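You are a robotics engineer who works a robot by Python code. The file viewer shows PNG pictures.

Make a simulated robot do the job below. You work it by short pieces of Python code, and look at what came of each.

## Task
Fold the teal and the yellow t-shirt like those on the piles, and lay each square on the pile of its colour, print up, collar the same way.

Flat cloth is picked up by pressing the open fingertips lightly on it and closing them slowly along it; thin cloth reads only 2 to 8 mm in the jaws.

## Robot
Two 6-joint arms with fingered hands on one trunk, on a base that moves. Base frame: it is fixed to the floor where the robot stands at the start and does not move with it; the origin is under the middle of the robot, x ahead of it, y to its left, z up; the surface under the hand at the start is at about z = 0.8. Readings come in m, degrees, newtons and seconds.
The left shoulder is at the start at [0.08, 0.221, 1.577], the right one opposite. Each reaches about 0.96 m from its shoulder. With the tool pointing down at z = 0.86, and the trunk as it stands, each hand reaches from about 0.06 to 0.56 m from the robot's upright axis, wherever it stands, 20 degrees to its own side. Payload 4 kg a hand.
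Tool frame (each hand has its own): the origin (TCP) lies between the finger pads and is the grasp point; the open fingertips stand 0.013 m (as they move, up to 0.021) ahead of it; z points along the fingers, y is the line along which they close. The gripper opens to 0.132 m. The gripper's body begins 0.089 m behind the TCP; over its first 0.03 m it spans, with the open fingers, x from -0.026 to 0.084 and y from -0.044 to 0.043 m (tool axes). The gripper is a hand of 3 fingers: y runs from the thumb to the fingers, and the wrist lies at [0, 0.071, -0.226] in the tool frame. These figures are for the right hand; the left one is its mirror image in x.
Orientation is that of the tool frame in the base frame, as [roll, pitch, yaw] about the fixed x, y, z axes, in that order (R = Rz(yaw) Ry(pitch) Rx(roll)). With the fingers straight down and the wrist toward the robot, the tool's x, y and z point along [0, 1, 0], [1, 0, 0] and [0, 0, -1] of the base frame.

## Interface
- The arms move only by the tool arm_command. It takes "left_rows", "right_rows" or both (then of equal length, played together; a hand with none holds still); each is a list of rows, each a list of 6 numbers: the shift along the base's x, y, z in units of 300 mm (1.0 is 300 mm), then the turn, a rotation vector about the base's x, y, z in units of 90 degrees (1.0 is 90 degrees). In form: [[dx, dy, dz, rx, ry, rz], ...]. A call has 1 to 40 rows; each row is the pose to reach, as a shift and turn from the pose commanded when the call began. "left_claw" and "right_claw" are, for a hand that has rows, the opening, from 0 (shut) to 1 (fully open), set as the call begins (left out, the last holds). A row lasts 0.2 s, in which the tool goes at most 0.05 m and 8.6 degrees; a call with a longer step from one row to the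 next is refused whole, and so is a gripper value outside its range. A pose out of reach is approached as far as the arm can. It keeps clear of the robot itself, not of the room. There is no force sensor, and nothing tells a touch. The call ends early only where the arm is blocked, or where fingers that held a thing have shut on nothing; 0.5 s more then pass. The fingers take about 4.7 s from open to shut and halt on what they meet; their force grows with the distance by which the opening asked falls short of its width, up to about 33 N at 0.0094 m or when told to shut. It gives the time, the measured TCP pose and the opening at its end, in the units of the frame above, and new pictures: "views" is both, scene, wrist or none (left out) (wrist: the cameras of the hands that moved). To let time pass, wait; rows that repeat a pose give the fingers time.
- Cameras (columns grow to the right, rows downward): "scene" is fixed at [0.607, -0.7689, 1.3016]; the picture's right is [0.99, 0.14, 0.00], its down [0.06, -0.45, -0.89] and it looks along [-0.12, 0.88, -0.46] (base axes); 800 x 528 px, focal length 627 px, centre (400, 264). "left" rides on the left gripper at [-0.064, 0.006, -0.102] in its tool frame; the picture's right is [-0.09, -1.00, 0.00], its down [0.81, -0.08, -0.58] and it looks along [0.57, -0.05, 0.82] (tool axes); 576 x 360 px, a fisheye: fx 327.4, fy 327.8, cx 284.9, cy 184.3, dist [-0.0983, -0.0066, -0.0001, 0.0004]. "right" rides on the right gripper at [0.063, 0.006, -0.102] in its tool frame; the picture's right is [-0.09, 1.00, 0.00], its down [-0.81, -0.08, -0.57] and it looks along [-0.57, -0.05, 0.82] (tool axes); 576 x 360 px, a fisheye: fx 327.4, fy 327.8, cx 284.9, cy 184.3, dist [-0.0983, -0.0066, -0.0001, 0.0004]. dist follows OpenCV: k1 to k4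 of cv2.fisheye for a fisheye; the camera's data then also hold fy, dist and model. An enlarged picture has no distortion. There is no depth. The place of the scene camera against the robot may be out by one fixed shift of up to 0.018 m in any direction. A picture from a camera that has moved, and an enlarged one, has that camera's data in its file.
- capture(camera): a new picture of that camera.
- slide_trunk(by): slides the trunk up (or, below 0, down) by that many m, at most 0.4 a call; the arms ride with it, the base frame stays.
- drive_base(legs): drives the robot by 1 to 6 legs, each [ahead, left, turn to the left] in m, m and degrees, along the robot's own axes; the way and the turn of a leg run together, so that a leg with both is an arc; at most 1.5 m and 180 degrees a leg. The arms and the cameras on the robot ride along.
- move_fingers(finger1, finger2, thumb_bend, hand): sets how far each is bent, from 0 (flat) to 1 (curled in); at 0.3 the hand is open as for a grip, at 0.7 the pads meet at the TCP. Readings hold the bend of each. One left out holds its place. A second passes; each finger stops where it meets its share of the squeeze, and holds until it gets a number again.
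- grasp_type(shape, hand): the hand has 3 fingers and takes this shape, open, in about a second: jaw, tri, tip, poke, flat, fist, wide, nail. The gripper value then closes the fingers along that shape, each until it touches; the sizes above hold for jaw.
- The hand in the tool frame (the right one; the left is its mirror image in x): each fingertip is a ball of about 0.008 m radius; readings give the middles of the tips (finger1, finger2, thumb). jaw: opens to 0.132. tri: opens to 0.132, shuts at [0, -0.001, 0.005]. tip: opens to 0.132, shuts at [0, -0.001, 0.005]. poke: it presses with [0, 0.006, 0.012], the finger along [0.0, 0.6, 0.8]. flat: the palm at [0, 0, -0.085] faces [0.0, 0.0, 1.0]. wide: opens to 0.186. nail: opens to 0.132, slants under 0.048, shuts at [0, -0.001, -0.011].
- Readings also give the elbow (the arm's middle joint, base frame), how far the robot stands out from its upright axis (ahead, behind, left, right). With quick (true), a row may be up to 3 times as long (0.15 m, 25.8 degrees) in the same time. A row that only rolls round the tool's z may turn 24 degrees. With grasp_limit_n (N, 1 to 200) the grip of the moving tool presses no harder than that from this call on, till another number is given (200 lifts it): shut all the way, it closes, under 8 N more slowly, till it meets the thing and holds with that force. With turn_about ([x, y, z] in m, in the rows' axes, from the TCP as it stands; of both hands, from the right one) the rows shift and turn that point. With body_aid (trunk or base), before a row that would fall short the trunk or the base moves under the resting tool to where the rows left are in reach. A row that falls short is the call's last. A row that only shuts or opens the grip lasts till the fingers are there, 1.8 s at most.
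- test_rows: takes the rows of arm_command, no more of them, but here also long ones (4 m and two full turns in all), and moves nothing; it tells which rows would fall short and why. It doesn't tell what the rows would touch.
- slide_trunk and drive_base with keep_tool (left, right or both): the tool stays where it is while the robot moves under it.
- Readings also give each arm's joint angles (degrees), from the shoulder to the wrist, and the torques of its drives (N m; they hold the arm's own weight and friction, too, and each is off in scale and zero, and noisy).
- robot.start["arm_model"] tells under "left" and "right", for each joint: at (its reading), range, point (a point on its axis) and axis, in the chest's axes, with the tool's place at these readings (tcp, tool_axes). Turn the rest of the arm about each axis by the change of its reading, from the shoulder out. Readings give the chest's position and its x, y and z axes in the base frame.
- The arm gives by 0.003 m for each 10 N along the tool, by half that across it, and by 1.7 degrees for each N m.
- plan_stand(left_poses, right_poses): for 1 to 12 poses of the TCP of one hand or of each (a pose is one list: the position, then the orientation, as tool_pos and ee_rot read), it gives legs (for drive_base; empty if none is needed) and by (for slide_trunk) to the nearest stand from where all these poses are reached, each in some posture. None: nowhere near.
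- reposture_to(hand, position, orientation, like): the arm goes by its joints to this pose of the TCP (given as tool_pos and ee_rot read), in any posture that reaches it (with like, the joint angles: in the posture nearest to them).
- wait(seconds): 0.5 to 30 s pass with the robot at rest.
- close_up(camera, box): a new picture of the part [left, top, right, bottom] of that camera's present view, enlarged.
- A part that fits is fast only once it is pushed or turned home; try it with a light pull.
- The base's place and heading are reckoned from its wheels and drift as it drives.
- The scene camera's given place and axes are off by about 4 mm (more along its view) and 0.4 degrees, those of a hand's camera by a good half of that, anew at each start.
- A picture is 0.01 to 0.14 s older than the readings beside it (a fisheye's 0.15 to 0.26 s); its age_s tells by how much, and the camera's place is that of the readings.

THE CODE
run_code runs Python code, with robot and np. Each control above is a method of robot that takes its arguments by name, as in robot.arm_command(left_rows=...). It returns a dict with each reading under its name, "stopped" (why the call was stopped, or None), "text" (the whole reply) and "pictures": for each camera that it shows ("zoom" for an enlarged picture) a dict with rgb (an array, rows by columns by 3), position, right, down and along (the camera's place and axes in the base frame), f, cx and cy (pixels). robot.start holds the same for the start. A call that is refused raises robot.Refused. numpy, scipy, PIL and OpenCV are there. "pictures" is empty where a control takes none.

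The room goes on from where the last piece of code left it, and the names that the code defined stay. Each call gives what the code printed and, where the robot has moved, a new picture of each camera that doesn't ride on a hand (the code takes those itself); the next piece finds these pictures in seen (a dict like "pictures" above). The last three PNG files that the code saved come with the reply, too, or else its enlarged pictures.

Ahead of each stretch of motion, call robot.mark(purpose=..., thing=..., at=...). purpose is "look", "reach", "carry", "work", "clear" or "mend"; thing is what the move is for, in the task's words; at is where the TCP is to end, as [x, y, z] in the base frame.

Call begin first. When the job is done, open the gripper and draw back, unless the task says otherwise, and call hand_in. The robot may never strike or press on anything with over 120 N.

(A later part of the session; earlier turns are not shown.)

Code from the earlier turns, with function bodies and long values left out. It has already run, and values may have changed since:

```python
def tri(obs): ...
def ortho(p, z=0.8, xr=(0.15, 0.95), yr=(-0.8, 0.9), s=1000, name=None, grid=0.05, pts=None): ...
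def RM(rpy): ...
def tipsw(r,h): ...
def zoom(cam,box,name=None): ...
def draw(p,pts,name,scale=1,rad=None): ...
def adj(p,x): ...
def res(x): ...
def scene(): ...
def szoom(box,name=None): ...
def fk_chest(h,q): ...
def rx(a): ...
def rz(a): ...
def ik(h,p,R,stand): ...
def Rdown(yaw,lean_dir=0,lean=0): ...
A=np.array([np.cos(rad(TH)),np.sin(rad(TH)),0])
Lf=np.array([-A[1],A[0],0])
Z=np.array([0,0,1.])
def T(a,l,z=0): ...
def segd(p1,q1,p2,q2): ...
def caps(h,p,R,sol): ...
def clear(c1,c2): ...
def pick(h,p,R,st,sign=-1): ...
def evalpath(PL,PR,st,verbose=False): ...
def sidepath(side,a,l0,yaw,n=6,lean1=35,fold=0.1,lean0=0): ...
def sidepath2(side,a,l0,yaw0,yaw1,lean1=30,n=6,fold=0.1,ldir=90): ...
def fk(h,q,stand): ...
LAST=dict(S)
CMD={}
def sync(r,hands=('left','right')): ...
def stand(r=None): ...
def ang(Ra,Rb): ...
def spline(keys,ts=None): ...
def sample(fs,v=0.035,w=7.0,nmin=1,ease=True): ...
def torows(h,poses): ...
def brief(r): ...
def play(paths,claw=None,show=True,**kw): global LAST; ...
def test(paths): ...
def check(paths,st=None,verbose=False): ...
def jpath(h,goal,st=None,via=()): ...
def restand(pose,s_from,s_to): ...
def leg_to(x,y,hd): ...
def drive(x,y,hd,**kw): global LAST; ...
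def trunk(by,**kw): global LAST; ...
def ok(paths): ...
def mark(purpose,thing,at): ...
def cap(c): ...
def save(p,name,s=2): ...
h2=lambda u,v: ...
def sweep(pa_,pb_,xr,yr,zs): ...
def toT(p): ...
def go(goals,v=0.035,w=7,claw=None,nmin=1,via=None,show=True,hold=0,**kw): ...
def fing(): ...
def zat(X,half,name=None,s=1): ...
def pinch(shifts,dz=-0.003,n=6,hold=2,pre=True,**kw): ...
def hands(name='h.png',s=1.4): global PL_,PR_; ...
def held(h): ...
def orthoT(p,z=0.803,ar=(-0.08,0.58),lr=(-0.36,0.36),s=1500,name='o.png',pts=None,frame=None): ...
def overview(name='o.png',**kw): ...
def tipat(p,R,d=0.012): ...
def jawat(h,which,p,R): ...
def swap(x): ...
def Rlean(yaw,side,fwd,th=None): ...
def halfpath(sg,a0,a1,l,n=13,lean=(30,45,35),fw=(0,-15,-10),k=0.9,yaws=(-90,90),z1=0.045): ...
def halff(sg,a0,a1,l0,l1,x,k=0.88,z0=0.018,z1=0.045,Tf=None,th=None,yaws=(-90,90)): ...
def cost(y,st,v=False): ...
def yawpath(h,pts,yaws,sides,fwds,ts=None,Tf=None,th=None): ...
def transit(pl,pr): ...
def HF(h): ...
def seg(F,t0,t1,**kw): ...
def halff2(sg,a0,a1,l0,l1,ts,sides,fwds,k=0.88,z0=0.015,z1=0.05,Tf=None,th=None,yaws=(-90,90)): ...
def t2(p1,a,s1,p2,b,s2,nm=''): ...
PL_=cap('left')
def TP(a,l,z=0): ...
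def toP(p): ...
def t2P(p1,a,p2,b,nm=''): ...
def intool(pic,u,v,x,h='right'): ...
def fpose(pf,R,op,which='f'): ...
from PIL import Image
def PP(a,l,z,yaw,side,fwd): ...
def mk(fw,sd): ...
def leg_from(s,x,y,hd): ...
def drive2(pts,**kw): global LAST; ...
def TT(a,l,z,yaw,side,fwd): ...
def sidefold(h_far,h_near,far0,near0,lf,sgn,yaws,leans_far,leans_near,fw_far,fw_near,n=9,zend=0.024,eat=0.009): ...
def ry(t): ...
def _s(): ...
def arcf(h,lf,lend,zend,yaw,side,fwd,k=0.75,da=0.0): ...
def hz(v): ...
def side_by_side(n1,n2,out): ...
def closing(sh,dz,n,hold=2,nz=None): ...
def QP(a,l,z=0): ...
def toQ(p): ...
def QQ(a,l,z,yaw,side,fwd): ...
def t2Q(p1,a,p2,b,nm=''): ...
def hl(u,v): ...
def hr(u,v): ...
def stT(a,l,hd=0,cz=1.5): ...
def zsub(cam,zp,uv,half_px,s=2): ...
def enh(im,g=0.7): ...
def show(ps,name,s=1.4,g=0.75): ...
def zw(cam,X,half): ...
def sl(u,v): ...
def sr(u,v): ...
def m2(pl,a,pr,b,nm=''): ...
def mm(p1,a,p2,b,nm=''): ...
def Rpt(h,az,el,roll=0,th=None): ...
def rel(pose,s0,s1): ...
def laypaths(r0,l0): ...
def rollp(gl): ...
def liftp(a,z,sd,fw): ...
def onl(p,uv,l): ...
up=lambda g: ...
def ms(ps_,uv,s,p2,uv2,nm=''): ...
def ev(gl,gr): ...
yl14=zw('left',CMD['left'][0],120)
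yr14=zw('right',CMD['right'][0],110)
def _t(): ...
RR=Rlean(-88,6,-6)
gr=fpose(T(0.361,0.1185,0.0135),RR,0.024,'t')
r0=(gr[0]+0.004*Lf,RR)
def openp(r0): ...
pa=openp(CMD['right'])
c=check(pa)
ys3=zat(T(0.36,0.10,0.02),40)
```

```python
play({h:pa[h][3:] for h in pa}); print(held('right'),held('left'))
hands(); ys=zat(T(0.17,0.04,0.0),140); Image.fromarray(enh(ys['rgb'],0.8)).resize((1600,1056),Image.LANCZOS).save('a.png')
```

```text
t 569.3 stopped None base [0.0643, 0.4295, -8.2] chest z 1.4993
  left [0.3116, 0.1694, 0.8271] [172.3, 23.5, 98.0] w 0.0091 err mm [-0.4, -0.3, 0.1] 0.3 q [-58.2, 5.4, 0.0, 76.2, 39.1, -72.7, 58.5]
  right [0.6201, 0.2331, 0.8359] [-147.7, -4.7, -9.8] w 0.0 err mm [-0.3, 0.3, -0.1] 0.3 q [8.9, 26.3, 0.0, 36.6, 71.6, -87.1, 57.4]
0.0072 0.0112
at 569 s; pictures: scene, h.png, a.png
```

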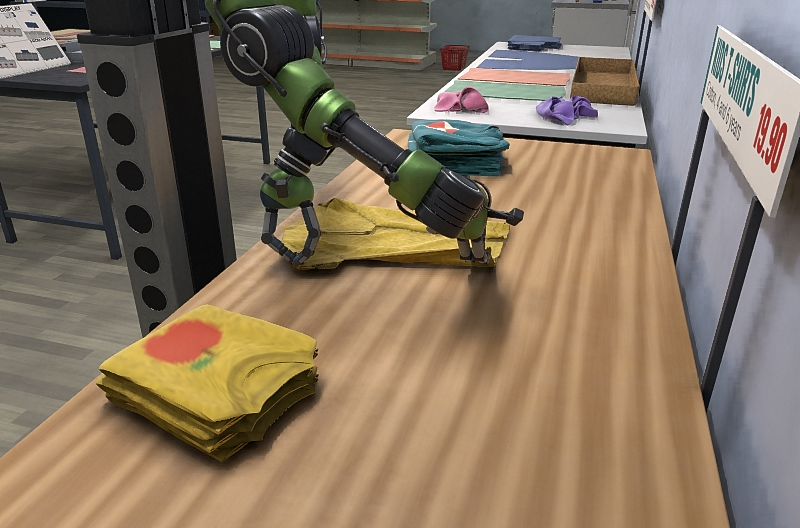

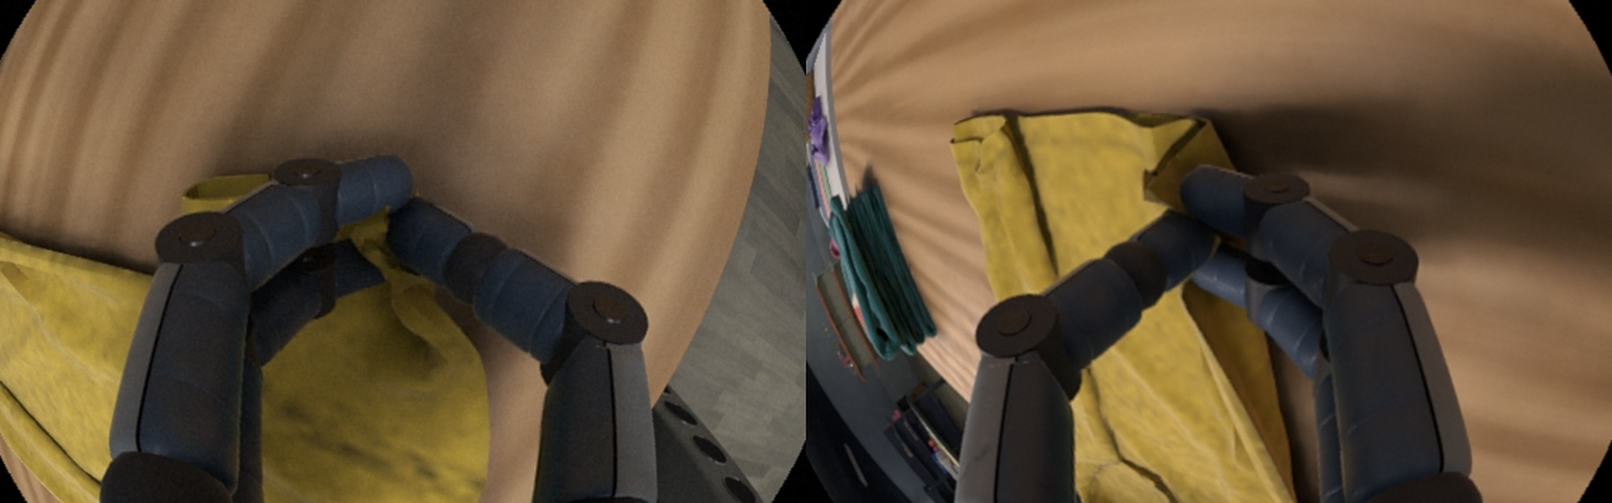

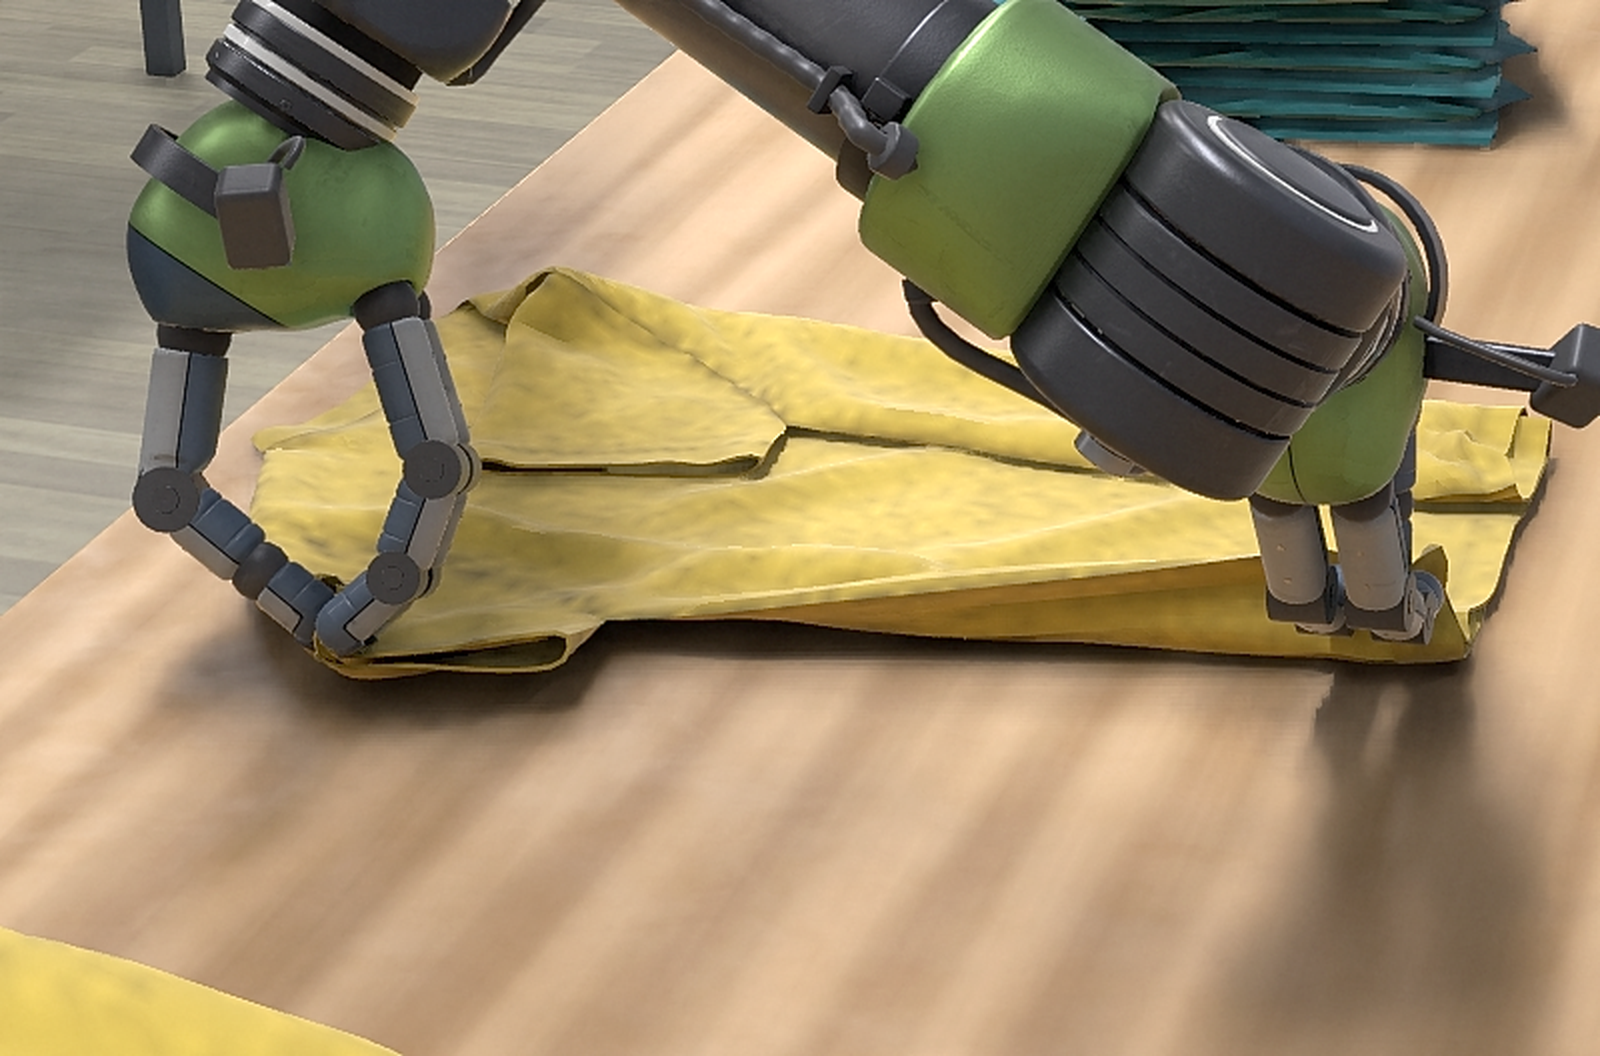

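```python
pl,Rl=CMD['left']
rel_=[(pl-Lf*0.002*i+Z*0.001*i*i,Rl) for i in (1,2,3,4)]
fl=yawpath('left',[rel_[-1][0],T(0.078,-0.105,0.068),T(0.09,-0.088,0.058)],[18,45,90],[20,20,8],[-14,-12,-6])
pa={'left':rel_+sample({'left':fl},0.03,7.5)['left']}
c=check({'left':pa['left'],'right':[CMD['right']]*len(pa['left'])}); print(len(pa['left']),c); assert c[0]>1 and c[1]>0.025 and ok(pa)
mark('mend','yellow t-shirt: right cuff',T(0.095,-0.09,0.015))
play(pa,claw={'left':0.03}); print(held('right'))
hands()
I1=orthoT(PL_,0.806,(-0.06,0.18),(-0.16,0.10),3000,'b.png')
ys2=zat(T(0.08,-0.07,0.01),55); Image.fromarray(enh(ys2['rgb'],0.8)).resize((1400,924),Image.LANCZOS).save('c.png')
```

```text
15 (np.float64(13.4), np.float64(0.049), np.float64(8.5))
t 572.8 stopped None base [0.0643, 0.4295, -8.2] chest z 1.4993
  left [0.3324, 0.1836, 0.8584] [-171.7, 6.1, 172.2] w 0.0312 err mm [0.1, -0.3, 0.4] 0.3 q [-58.8, 0.4, 0.0, 86.9, 26.9, -44.7, 134.7]
  right [0.6203, 0.2333, 0.836] [-147.8, -4.7, -9.8] w 0.0 err mm [-0.1, 0.5, -0.0] 0.2 q [8.9, 26.3, 0.0, 36.5, 71.6, -87.0, 57.4]
0.0072
at 573 s; pictures: scene, h.png, b.png, c.png
```

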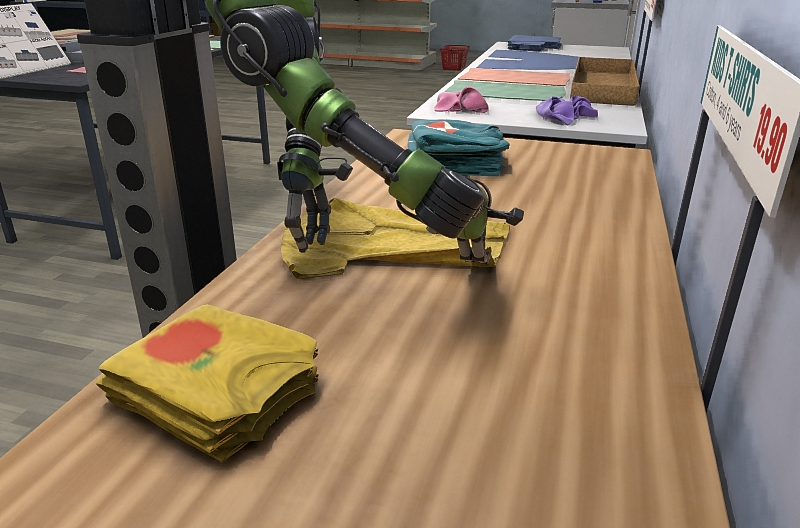

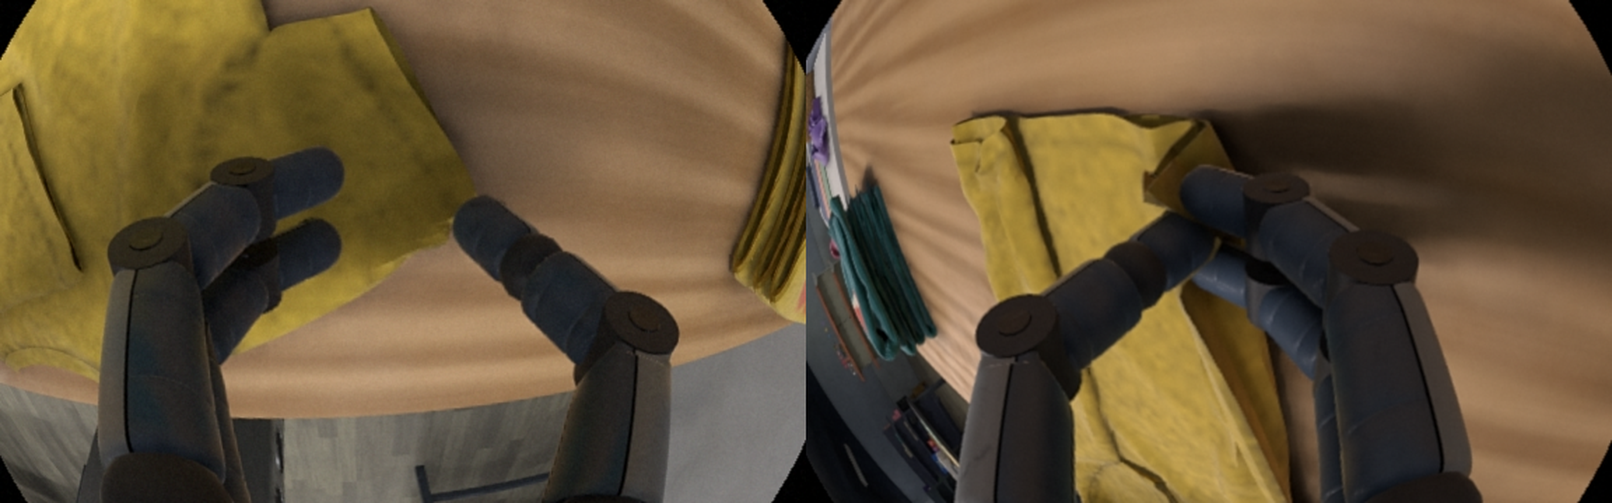

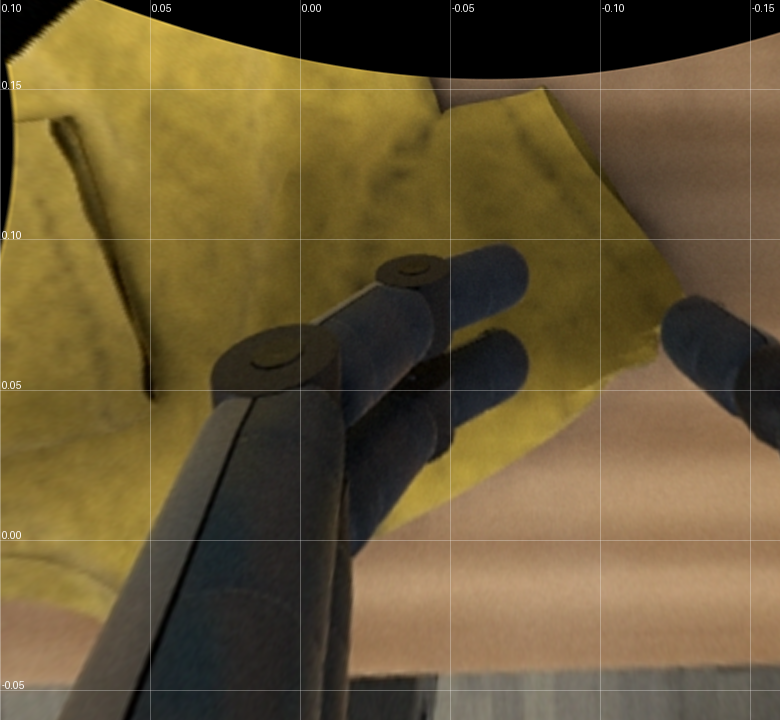

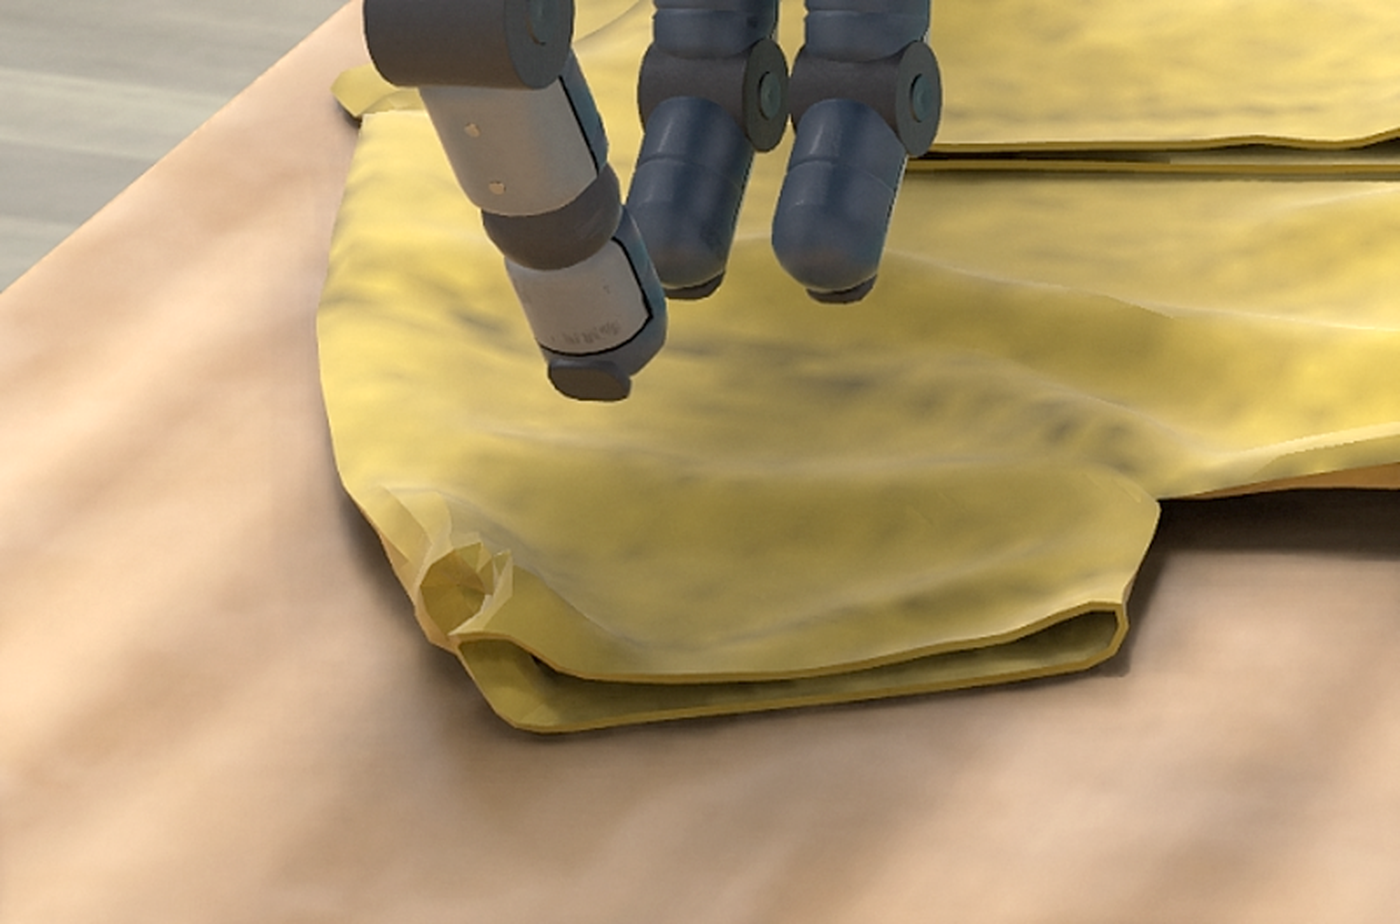

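```python
RL=Rlean(98,-3,-2); gl=fpose(T(0.092,-0.1345,0.0085),RL,0.03,'t'); gr2=(CMD['right'][0],Rlean(-90,-35,-5))
pa=sample({'right':spline([CMD['right'],gr2]),'left':spline([CMD['left'],(gl[0]+0.022*Z,Rlean(96,0,-3)),(gl[0]-0.0005*Z,RL)],[0,0.55,1])},0.016,6)
c=check(pa); print(c); assert c[0]>2 and c[1]>0.025 and ok(pa)
play(pa,show=False); print([toT(x) for x in tipsw(LAST,'left')],held('right'))
closing({'left':0.015*hz(RL[:,1])},-0.0015,6,hold=2,nz=2)
print(held('left'),held('right'))
yl14=zw('left',CMD['left'][0],120); yr14=zw('right',CMD['right'][0],110); show([yl14,yr14],'a.png')
```

```text
(np.float64(-0.3), np.float64(0.037), np.float64(5.3))
Traceback (most recent call last):
  File "code278", line 3, in <module>
    c=check(pa); print(c); assert c[0]>2 and c[1]>0.025 and ok(pa)
                                  ^^^^^^^^^^^^^^^^^^^^^^^^^^^^^^^^
AssertionError
at 573 s; pictures: none, as the robot has not moved
```

```python
RL=Rlean(90,-3,-4); gl=fpose(T(0.090,-0.136,0.0085),RL,0.03,'t'); gr2=(CMD['right'][0],Rlean(-90,-35,-5))
pa=sample({'right':spline([CMD['right'],gr2]),'left':spline([CMD['left'],(gl[0]+0.022*Z,Rlean(90,0,-4)),(gl[0]-0.0005*Z,RL)],[0,0.55,1])},0.016,6)
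c=check(pa); print(c); assert c[0]>2 and c[1]>0.025 and ok(pa)
play(pa,show=False); print([toT(x) for x in tipsw(LAST,'left')],held('right'))
closing({'left':0.015*hz(RL[:,1])},-0.0015,6,hold=2,nz=2)
print(held('left'),held('right'))
yl14=zw('left',CMD['left'][0],120); yr14=zw('right',CMD['right'][0],110); show([yl14,yr14],'a.png')
```

```text
(np.float64(8.0), np.float64(0.034), np.float64(5.5))
[array([ 0.1022, -0.09  ,  0.0123]), array([ 0.0782, -0.0894,  0.0109]), array([ 0.0899, -0.1368,  0.0109])] 0.0072
t 576.4 stopped None base [0.0643, 0.4296, -8.2] chest z 1.4993
  left [0.3311, 0.1739, 0.8162] [177.1, 4.3, 171.5] w 0.0 err mm [0.5, -0.9, 4.5] 0.3 q [-61.7, 9.4, 0.0, 71.7, 18.4, -47.5, 141.7]
  right [0.62, 0.2333, 0.8359] [-145.0, -4.3, -10.0] w 0.0 err mm [-0.4, 0.5, -0.1] 0.5 q [9.7, 29.3, 0.0, 29.4, 73.7, -88.0, 53.6]
0.0101 0.0072
at 577 s; pictures: scene, a.png
```

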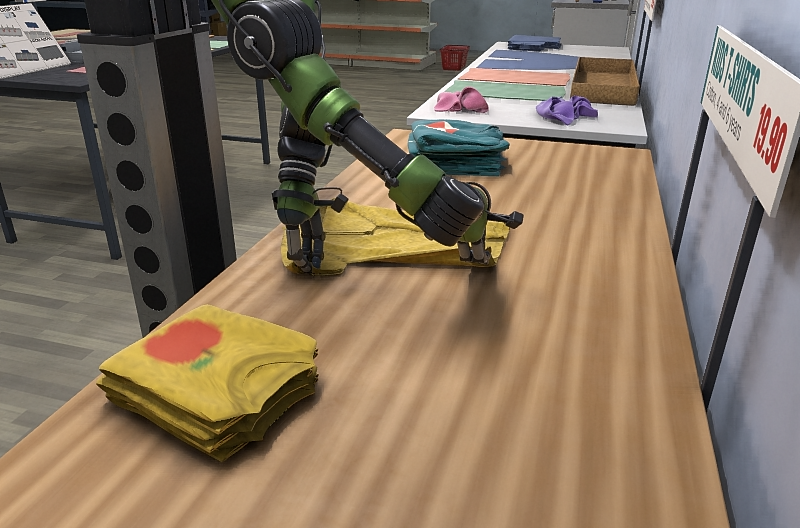

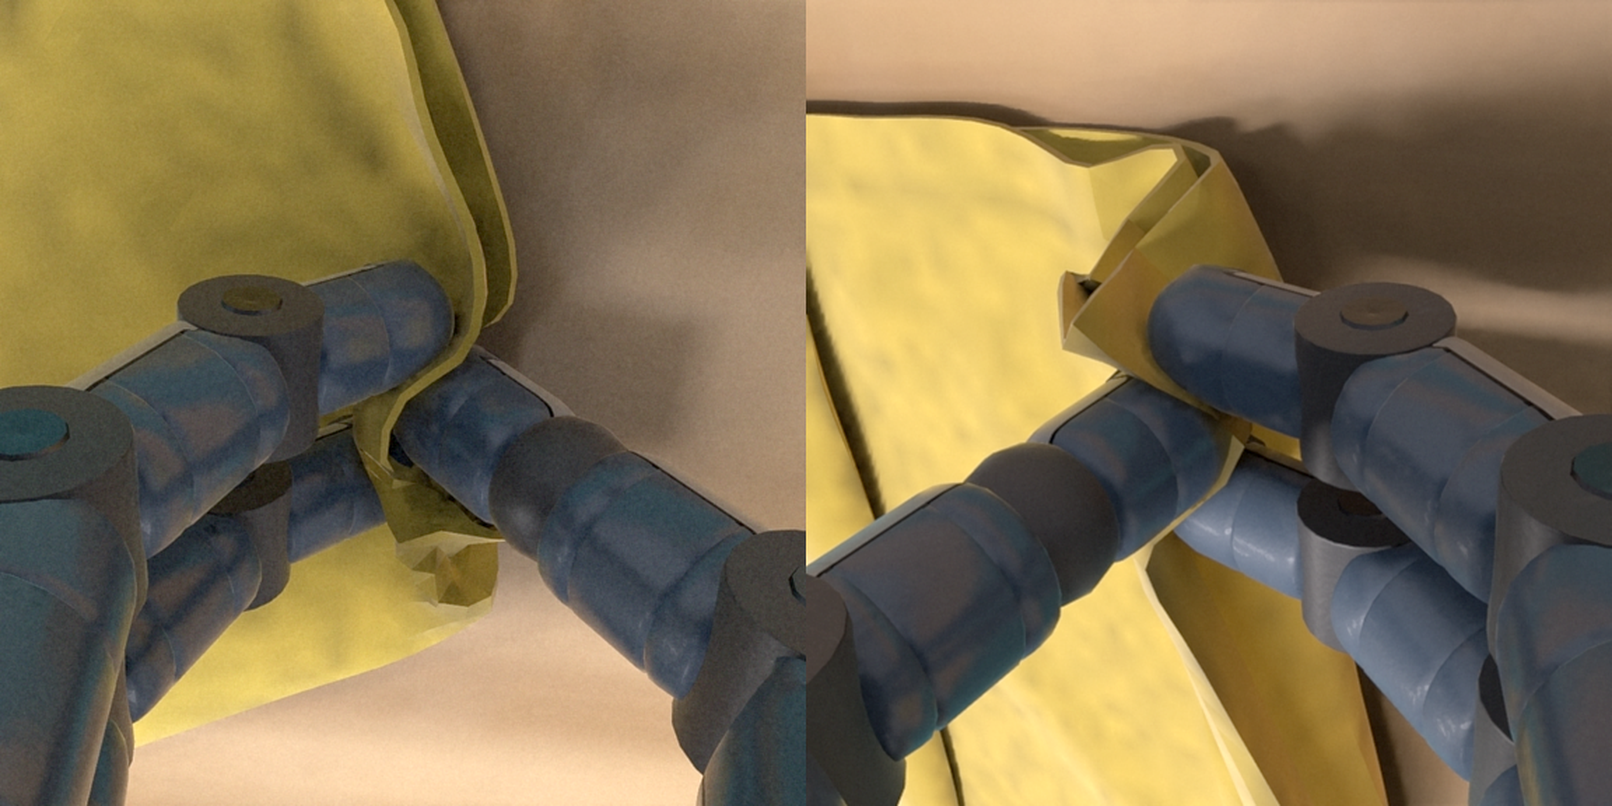

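```python
print(toT(CMD['left'][0]),toT(CMD['right'][0]))
fl=arcf('left',0.024,0.136,0.036,(90,88),(-3,40),(-4,-8),k=0.68,da=-0.006)
fr=yawpath('right',[CMD['right'][0],T(0.368,0.008,0.04),T(0.367,0.028,0.047),T(0.366,0.046,0.038),T(0.366,0.054,0.025)],[-90]*5,[-35,-26,-6,12,20],[-5,-7,-10,-14,-16])
pa=sample({'left':fl,'right':fr},0.028,6); c=check(pa); print(len(pa['left']),c); assert c[0]>2 and c[1]>0.025 and ok(pa)
mark('work','yellow t-shirt: fold the right side in',pa['left'][-1][0])
play(pa); print(held('left'),held('right'))
hands(); ys=zat(T(0.17,0.08,0.0),135); Image.fromarray(enh(ys['rgb'],0.8)).resize((1600,1056),Image.LANCZOS).save('a.png')
I1=orthoT(PL_,0.81,(-0.08,0.24),(-0.08,0.24),2000,None); I2=orthoT(PR_,0.81,(0.12,0.44),(-0.08,0.24),2000,None); I3=orthoT(ys,0.806,(-0.08,0.44),(-0.08,0.24),1231,None)
Image.fromarray(np.hstack([np.array(I1),np.array(I2),np.array(I3)[:640]])).save('b.png')
```

```text
[ 0.0896 -0.0972  0.0117] [0.368 0.002 0.036]
13 (np.float64(9.6), np.float64(0.043), np.float64(12.1))
t 580.8 stopped None base [0.0643, 0.4295, -8.2] chest z 1.4993
  left [0.3582, 0.4066, 0.8363] [-140.2, 8.8, 173.1] w 0.0 err mm [-0.1, 0.1, 0.3] 0.4 q [-2.0, -22.3, 0.0, 88.1, 82.8, -81.3, 57.8]
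  right [0.6256, 0.2858, 0.8259] [159.7, -15.7, -5.5] w 0.0 err mm [-0.3, 1.2, 0.9] 0.2 q [-20.9, 14.5, 0.0, 66.4, 16.1, -60.8, 99.8]
0.0061 0.0072
at 581 s; pictures: scene, h.png, a.png, b.png
```

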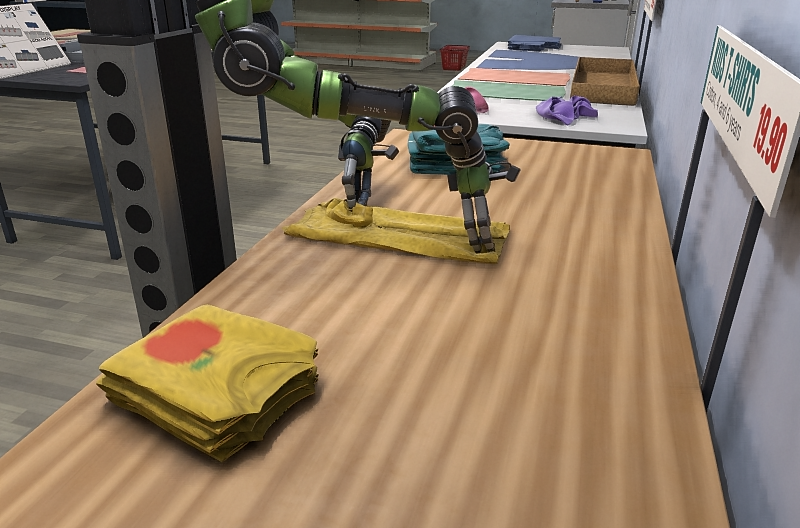

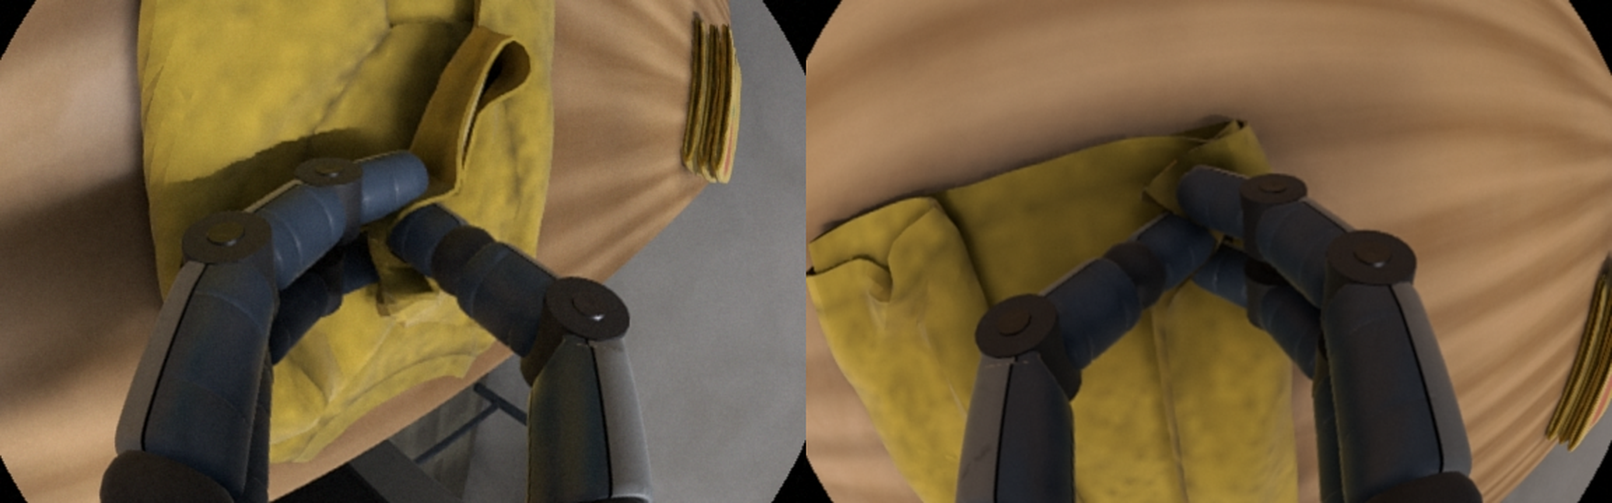

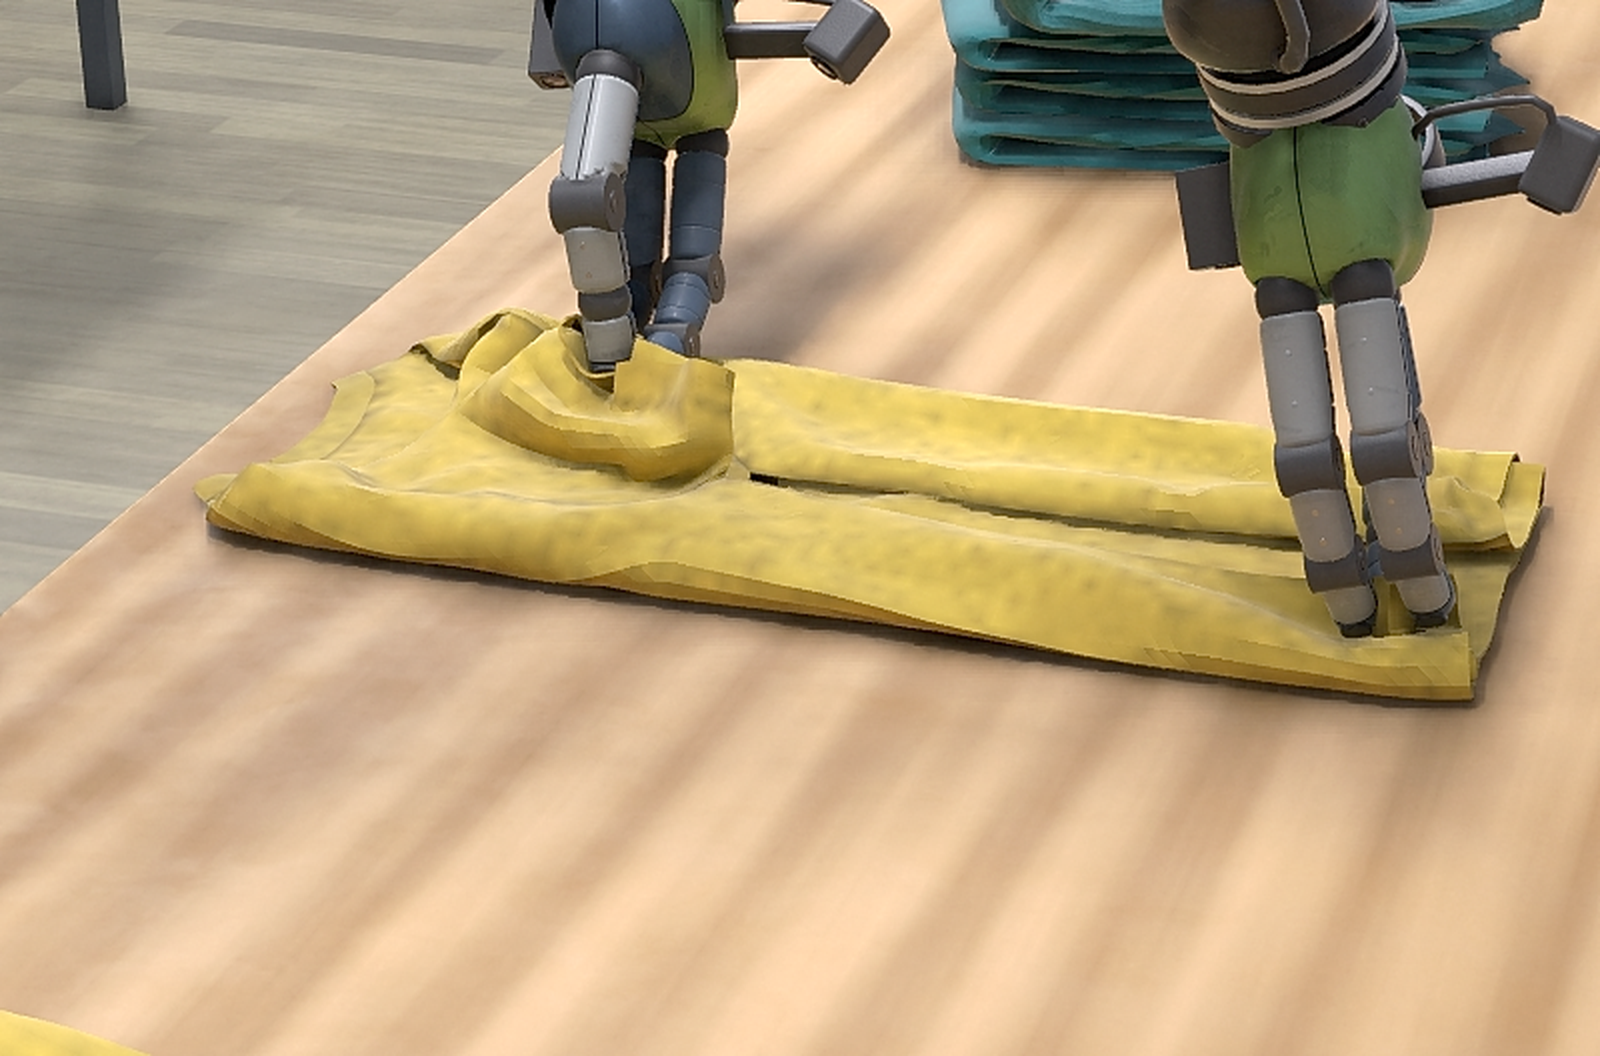

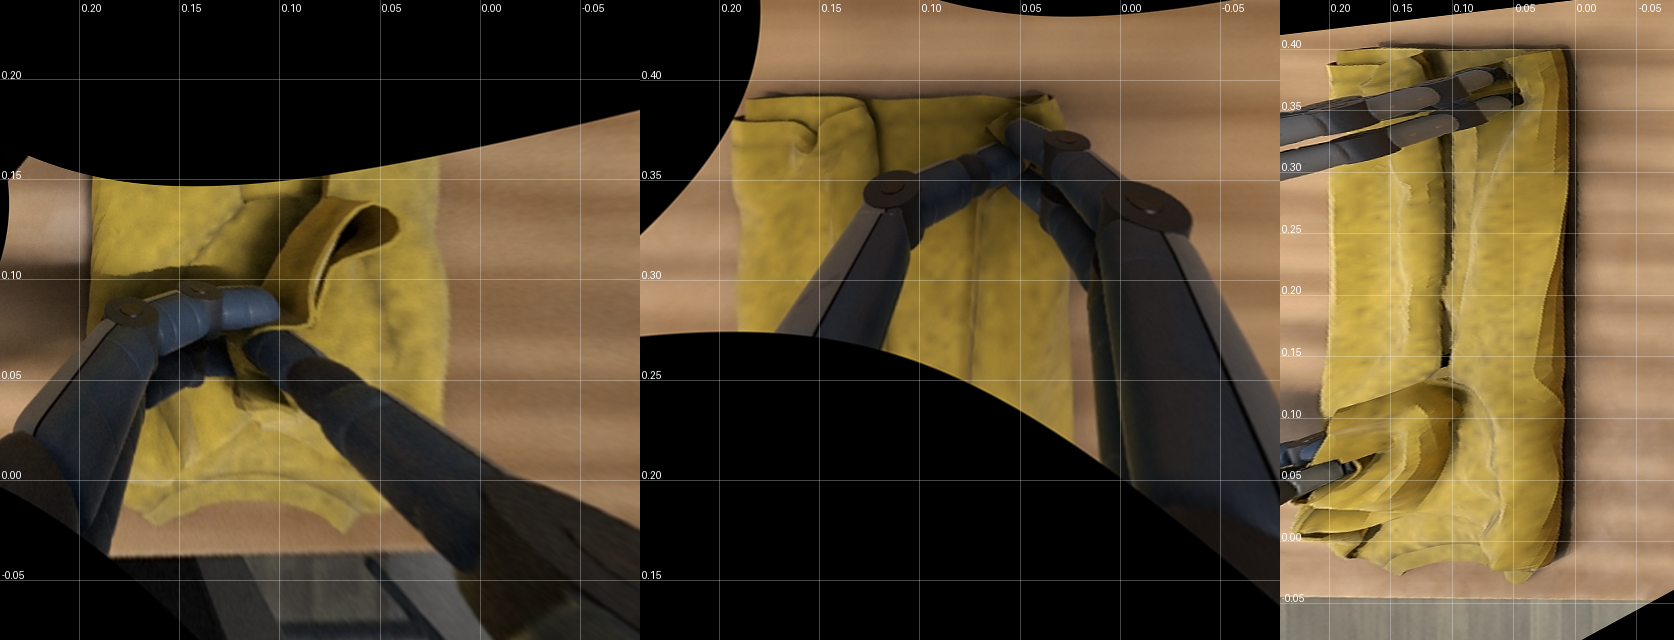

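```python
go({'left':TT(0.085,0.152,0.035,88,50,-8)},v=0.009,w=5,nmin=3); print(held('left'))
hands(); ys=zat(T(0.08,0.10,0.02),60); Image.fromarray(enh(ys['rgb'],0.8)).resize((1400,924),Image.LANCZOS).save('a.png')
I1=orthoT(PL_,0.81,(-0.08,0.24),(-0.08,0.24),2000,'b.png')
```

```text
t 584.2 stopped None base [0.0643, 0.4295, -8.2] chest z 1.4993
  left [0.3623, 0.4223, 0.8354] [-129.8, 8.7, 173.8] w 0.0 err mm [0.3, 0.2, 0.4] 0.2 q [8.6, -17.9, 0.0, 77.5, 86.9, -95.6, 50.7]
  right [0.6255, 0.2858, 0.826] [159.7, -15.7, -5.5] w 0.0 err mm [-0.4, 1.2, 1.0] 0.2 q [-20.9, 14.5, 0.0, 66.4, 16.1, -60.8, 99.8]
0.0072
at 585 s; pictures: scene, h.png, a.png, b.png
```

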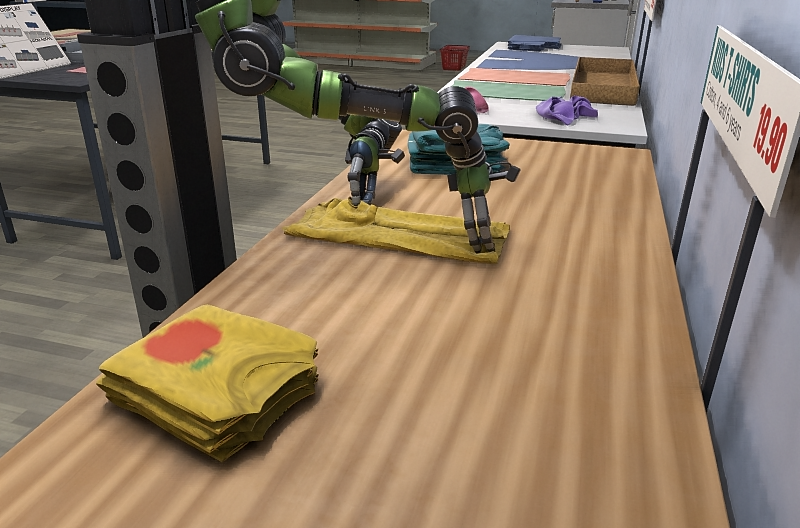

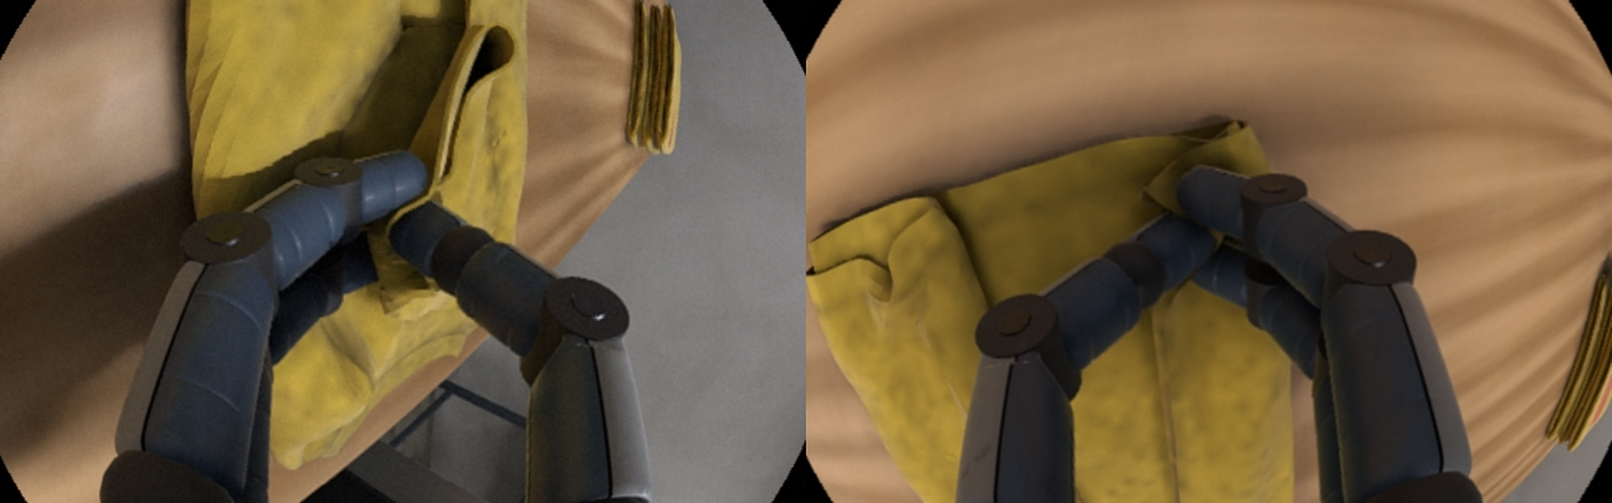

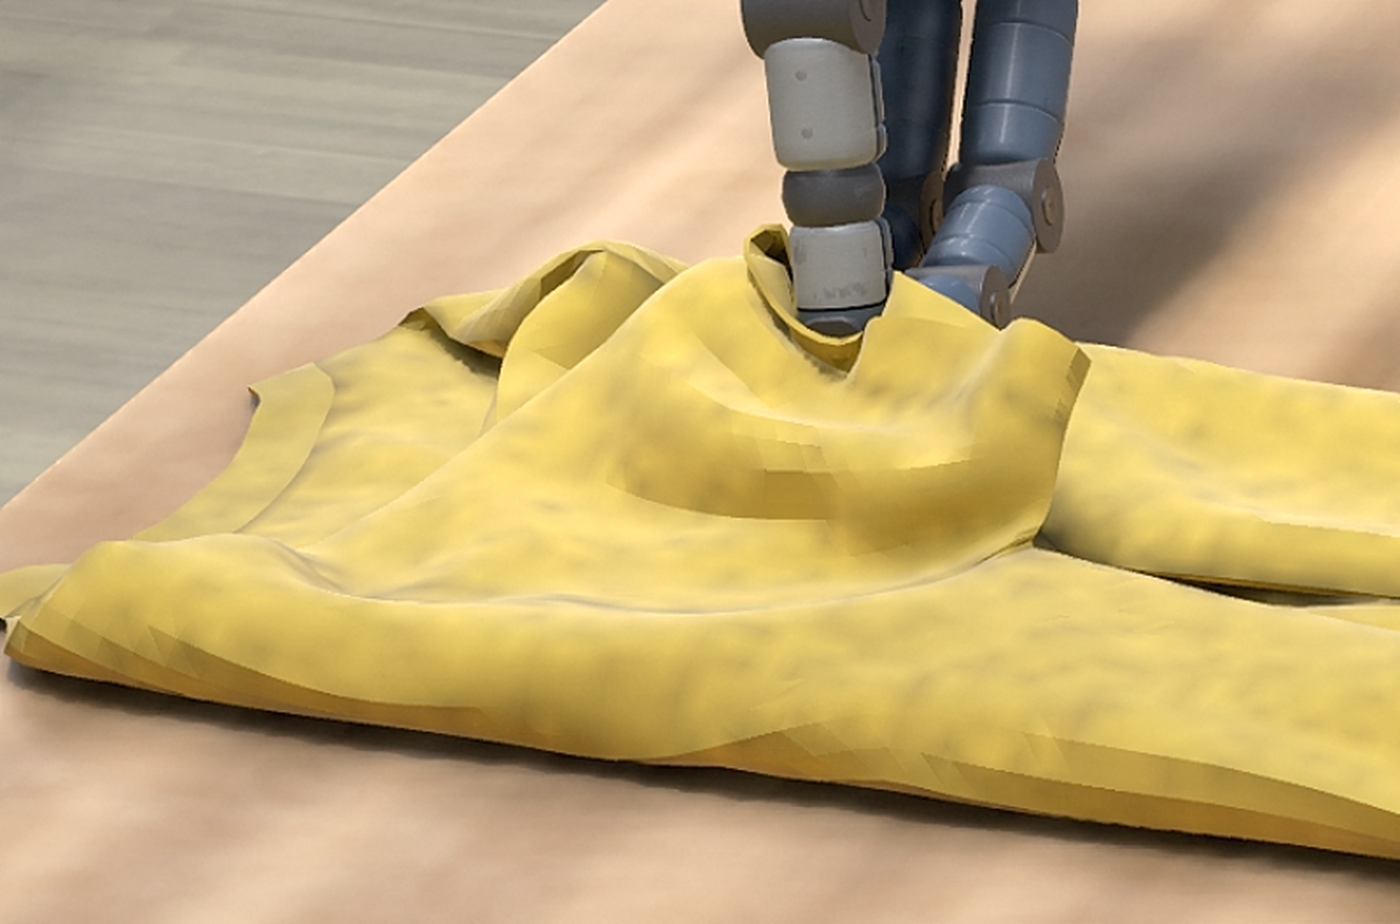

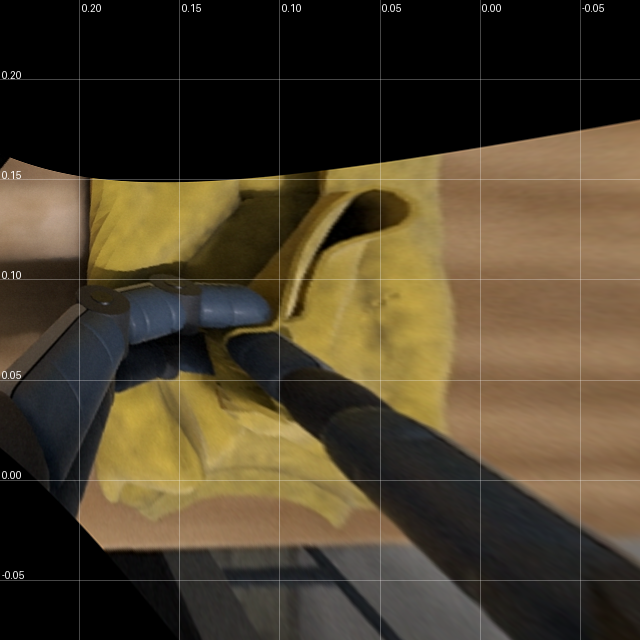

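```python
go({'left':TT(0.086,0.163,0.034,88,50,-8)},v=0.008,nmin=2,show=False)
def _t():
    pl,Rl=CMD['left']; pr,Rr=CMD['right']
    rel={'left':[(pl+Lf*0.0055*i+Z*0.0005*i*i,Rl) for i in (1,2,3,4,5)],'right':[(pr+Lf*0.003*i+Z*0.0006*i*i,Rr) for i in (1,2,3,4,5)]}
    a=rel['left'][-1][0]; b=rel['right'][-1][0]
    fl=yawpath('left',[a,a+Lf*0.012+Z*0.035,T(0.13,0.21,0.13),T(0.19,0.205,0.15)],[88,86,80,76],[50,42,26,18],[-8,-10,-14,-15],ts=[0,0.22,0.68,1])
    fr=yawpath('right',[b,b+Lf*0.008+Z*0.03,T(0.362,0.055,0.095),T(0.358,0.045,0.10)],[-90,-88,-76,-68],[20,14,-4,-13],[-16,-16,-13,-11],ts=[0,0.22,0.68,1])
    pa=sample({'left':fl,'right':fr},0.035,7)
    return {h:rel[h]+pa[h] for h in pa}
pa=_t(); c=check(pa); print(len(pa['left']),c); assert c[0]>2 and c[1]>0.025 and ok(pa)
mark('reach','yellow t-shirt: hem',T(0.365,0.17,0.016))
play(pa,claw={'left':0.026,'right':0.036})
hands(); ys=zat(T(0.08,0.10,0.02),60); Image.fromarray(enh(ys['rgb'],0.8)).resize((1400,924),Image.LANCZOS).save('a.png')
I1=orthoT(PL_,0.812,(-0.08,0.24),(-0.04,0.26),2200,None); I2=orthoT(PR_,0.81,(0.12,0.44),(-0.04,0.26),2200,None)
Image.fromarray(np.hstack([np.array(I1),np.array(I2)])).save('b.png')
```

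```text
13 (np.float64(17.9), np.float64(0.157), np.float64(10.4))
left hand would fall short: row 7, 8, 9 (row 7: the arm would meet the robot's body; short by 0.006 m and 2.0 degrees; another posture of the arm reaches the last pose; with body_aid the robot looks for a place from which the rows are in reach)
left fingertips at the last pose, as now bent (base frame): [[0.486, 0.455, 0.949], [0.466, 0.466, 0.941], [0.472, 0.455, 0.949]]
right fingertips at the last pose, as now bent (base frame): [[0.629, 0.279, 0.899], [0.607, 0.274, 0.891], [0.616, 0.283, 0.898]]
Traceback (most recent call last):
  File "code282", line 10, in <module>
    pa=_t(); c=check(pa); print(len(pa['left']),c); assert c[0]>2 and c[1]>0.025 and ok(pa)
                                                           ^^^^^^^^^^^^^^^^^^^^^^^^^^^^^^^^
AssertionError
at 585 s; pictures: scene
```

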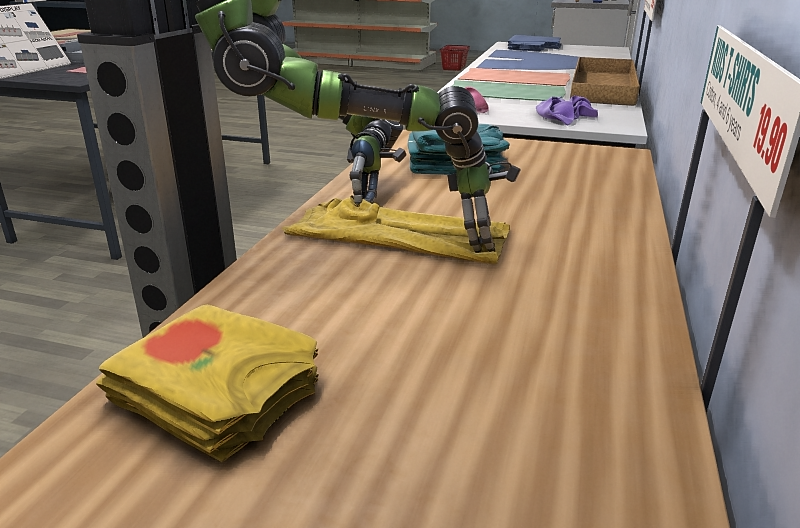

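```python
def _t():
    pl,Rl=CMD['left']; pr,Rr=CMD['right']
    rel={'left':[(pl+Lf*0.005*i+Z*0.0005*i*i,Rlean(88,50-2.4*i,-8)) for i in (1,2,3,4,5)],'right':[(pr+Lf*0.003*i+Z*0.0006*i*i,Rr) for i in (1,2,3,4,5)]}
    a=rel['left'][-1][0]; b=rel['right'][-1][0]
    fl=yawpath('left',[a,a+Lf*0.010+Z*0.035+A*0.006,T(0.135,0.20,0.13),T(0.19,0.20,0.15)],[88,86,80,76],[38,28,18,15],[-8,-10,-14,-15],ts=[0,0.25,0.68,1])
    fr=yawpath('right',[b,b+Lf*0.008+Z*0.03,T(0.362,0.055,0.095),T(0.358,0.045,0.10)],[-90,-88,-76,-68],[20,14,-4,-13],[-16,-16,-13,-11],ts=[0,0.22,0.68,1])
    pa=sample({'left':fl,'right':fr},0.035,7)
    return {h:rel[h]+pa[h] for h in pa}
pa=_t(); c=check(pa); print(len(pa['left']),c); assert c[0]>2 and c[1]>0.025 and ok(pa)
mark('reach','yellow t-shirt: hem',T(0.365,0.17,0.016))
play(pa,claw={'left':0.026,'right':0.036})
hands(); ys=zat(T(0.08,0.10,0.02),60); Image.fromarray(enh(ys['rgb'],0.8)).resize((1400,924),Image.LANCZOS).save('a.png')
I1=orthoT(PL_,0.812,(-0.08,0.24),(-0.04,0.26),2200,None); I2=orthoT(PR_,0.81,(0.12,0.44),(-0.04,0.26),2200,None)
Image.fromarray(np.hstack([np.array(I1),np.array(I2)])).save('b.png')
```

```text
13 (np.float64(19.3), np.float64(0.148), np.float64(8.2))
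t 588.6 stopped None base [0.0643, 0.4295, -8.2] chest z 1.4993
  left [0.4724, 0.4551, 0.9505] [-168.6, 18.0, 159.6] w 0.0274 err mm [-0.4, 0.7, 0.5] 0.1 q [-3.2, -15.3, 0.0, 115.1, 53.3, -91.7, 78.2]
  right [0.6164, 0.2779, 0.9006] [-171.5, -14.7, 12.3] w 0.0365 err mm [-0.3, 1.1, 0.6] 0.5 q [-3.8, 14.9, 0.0, 74.9, 50.0, -93.0, 67.7]
at 589 s; pictures: scene, h.png, a.png, b.png
```

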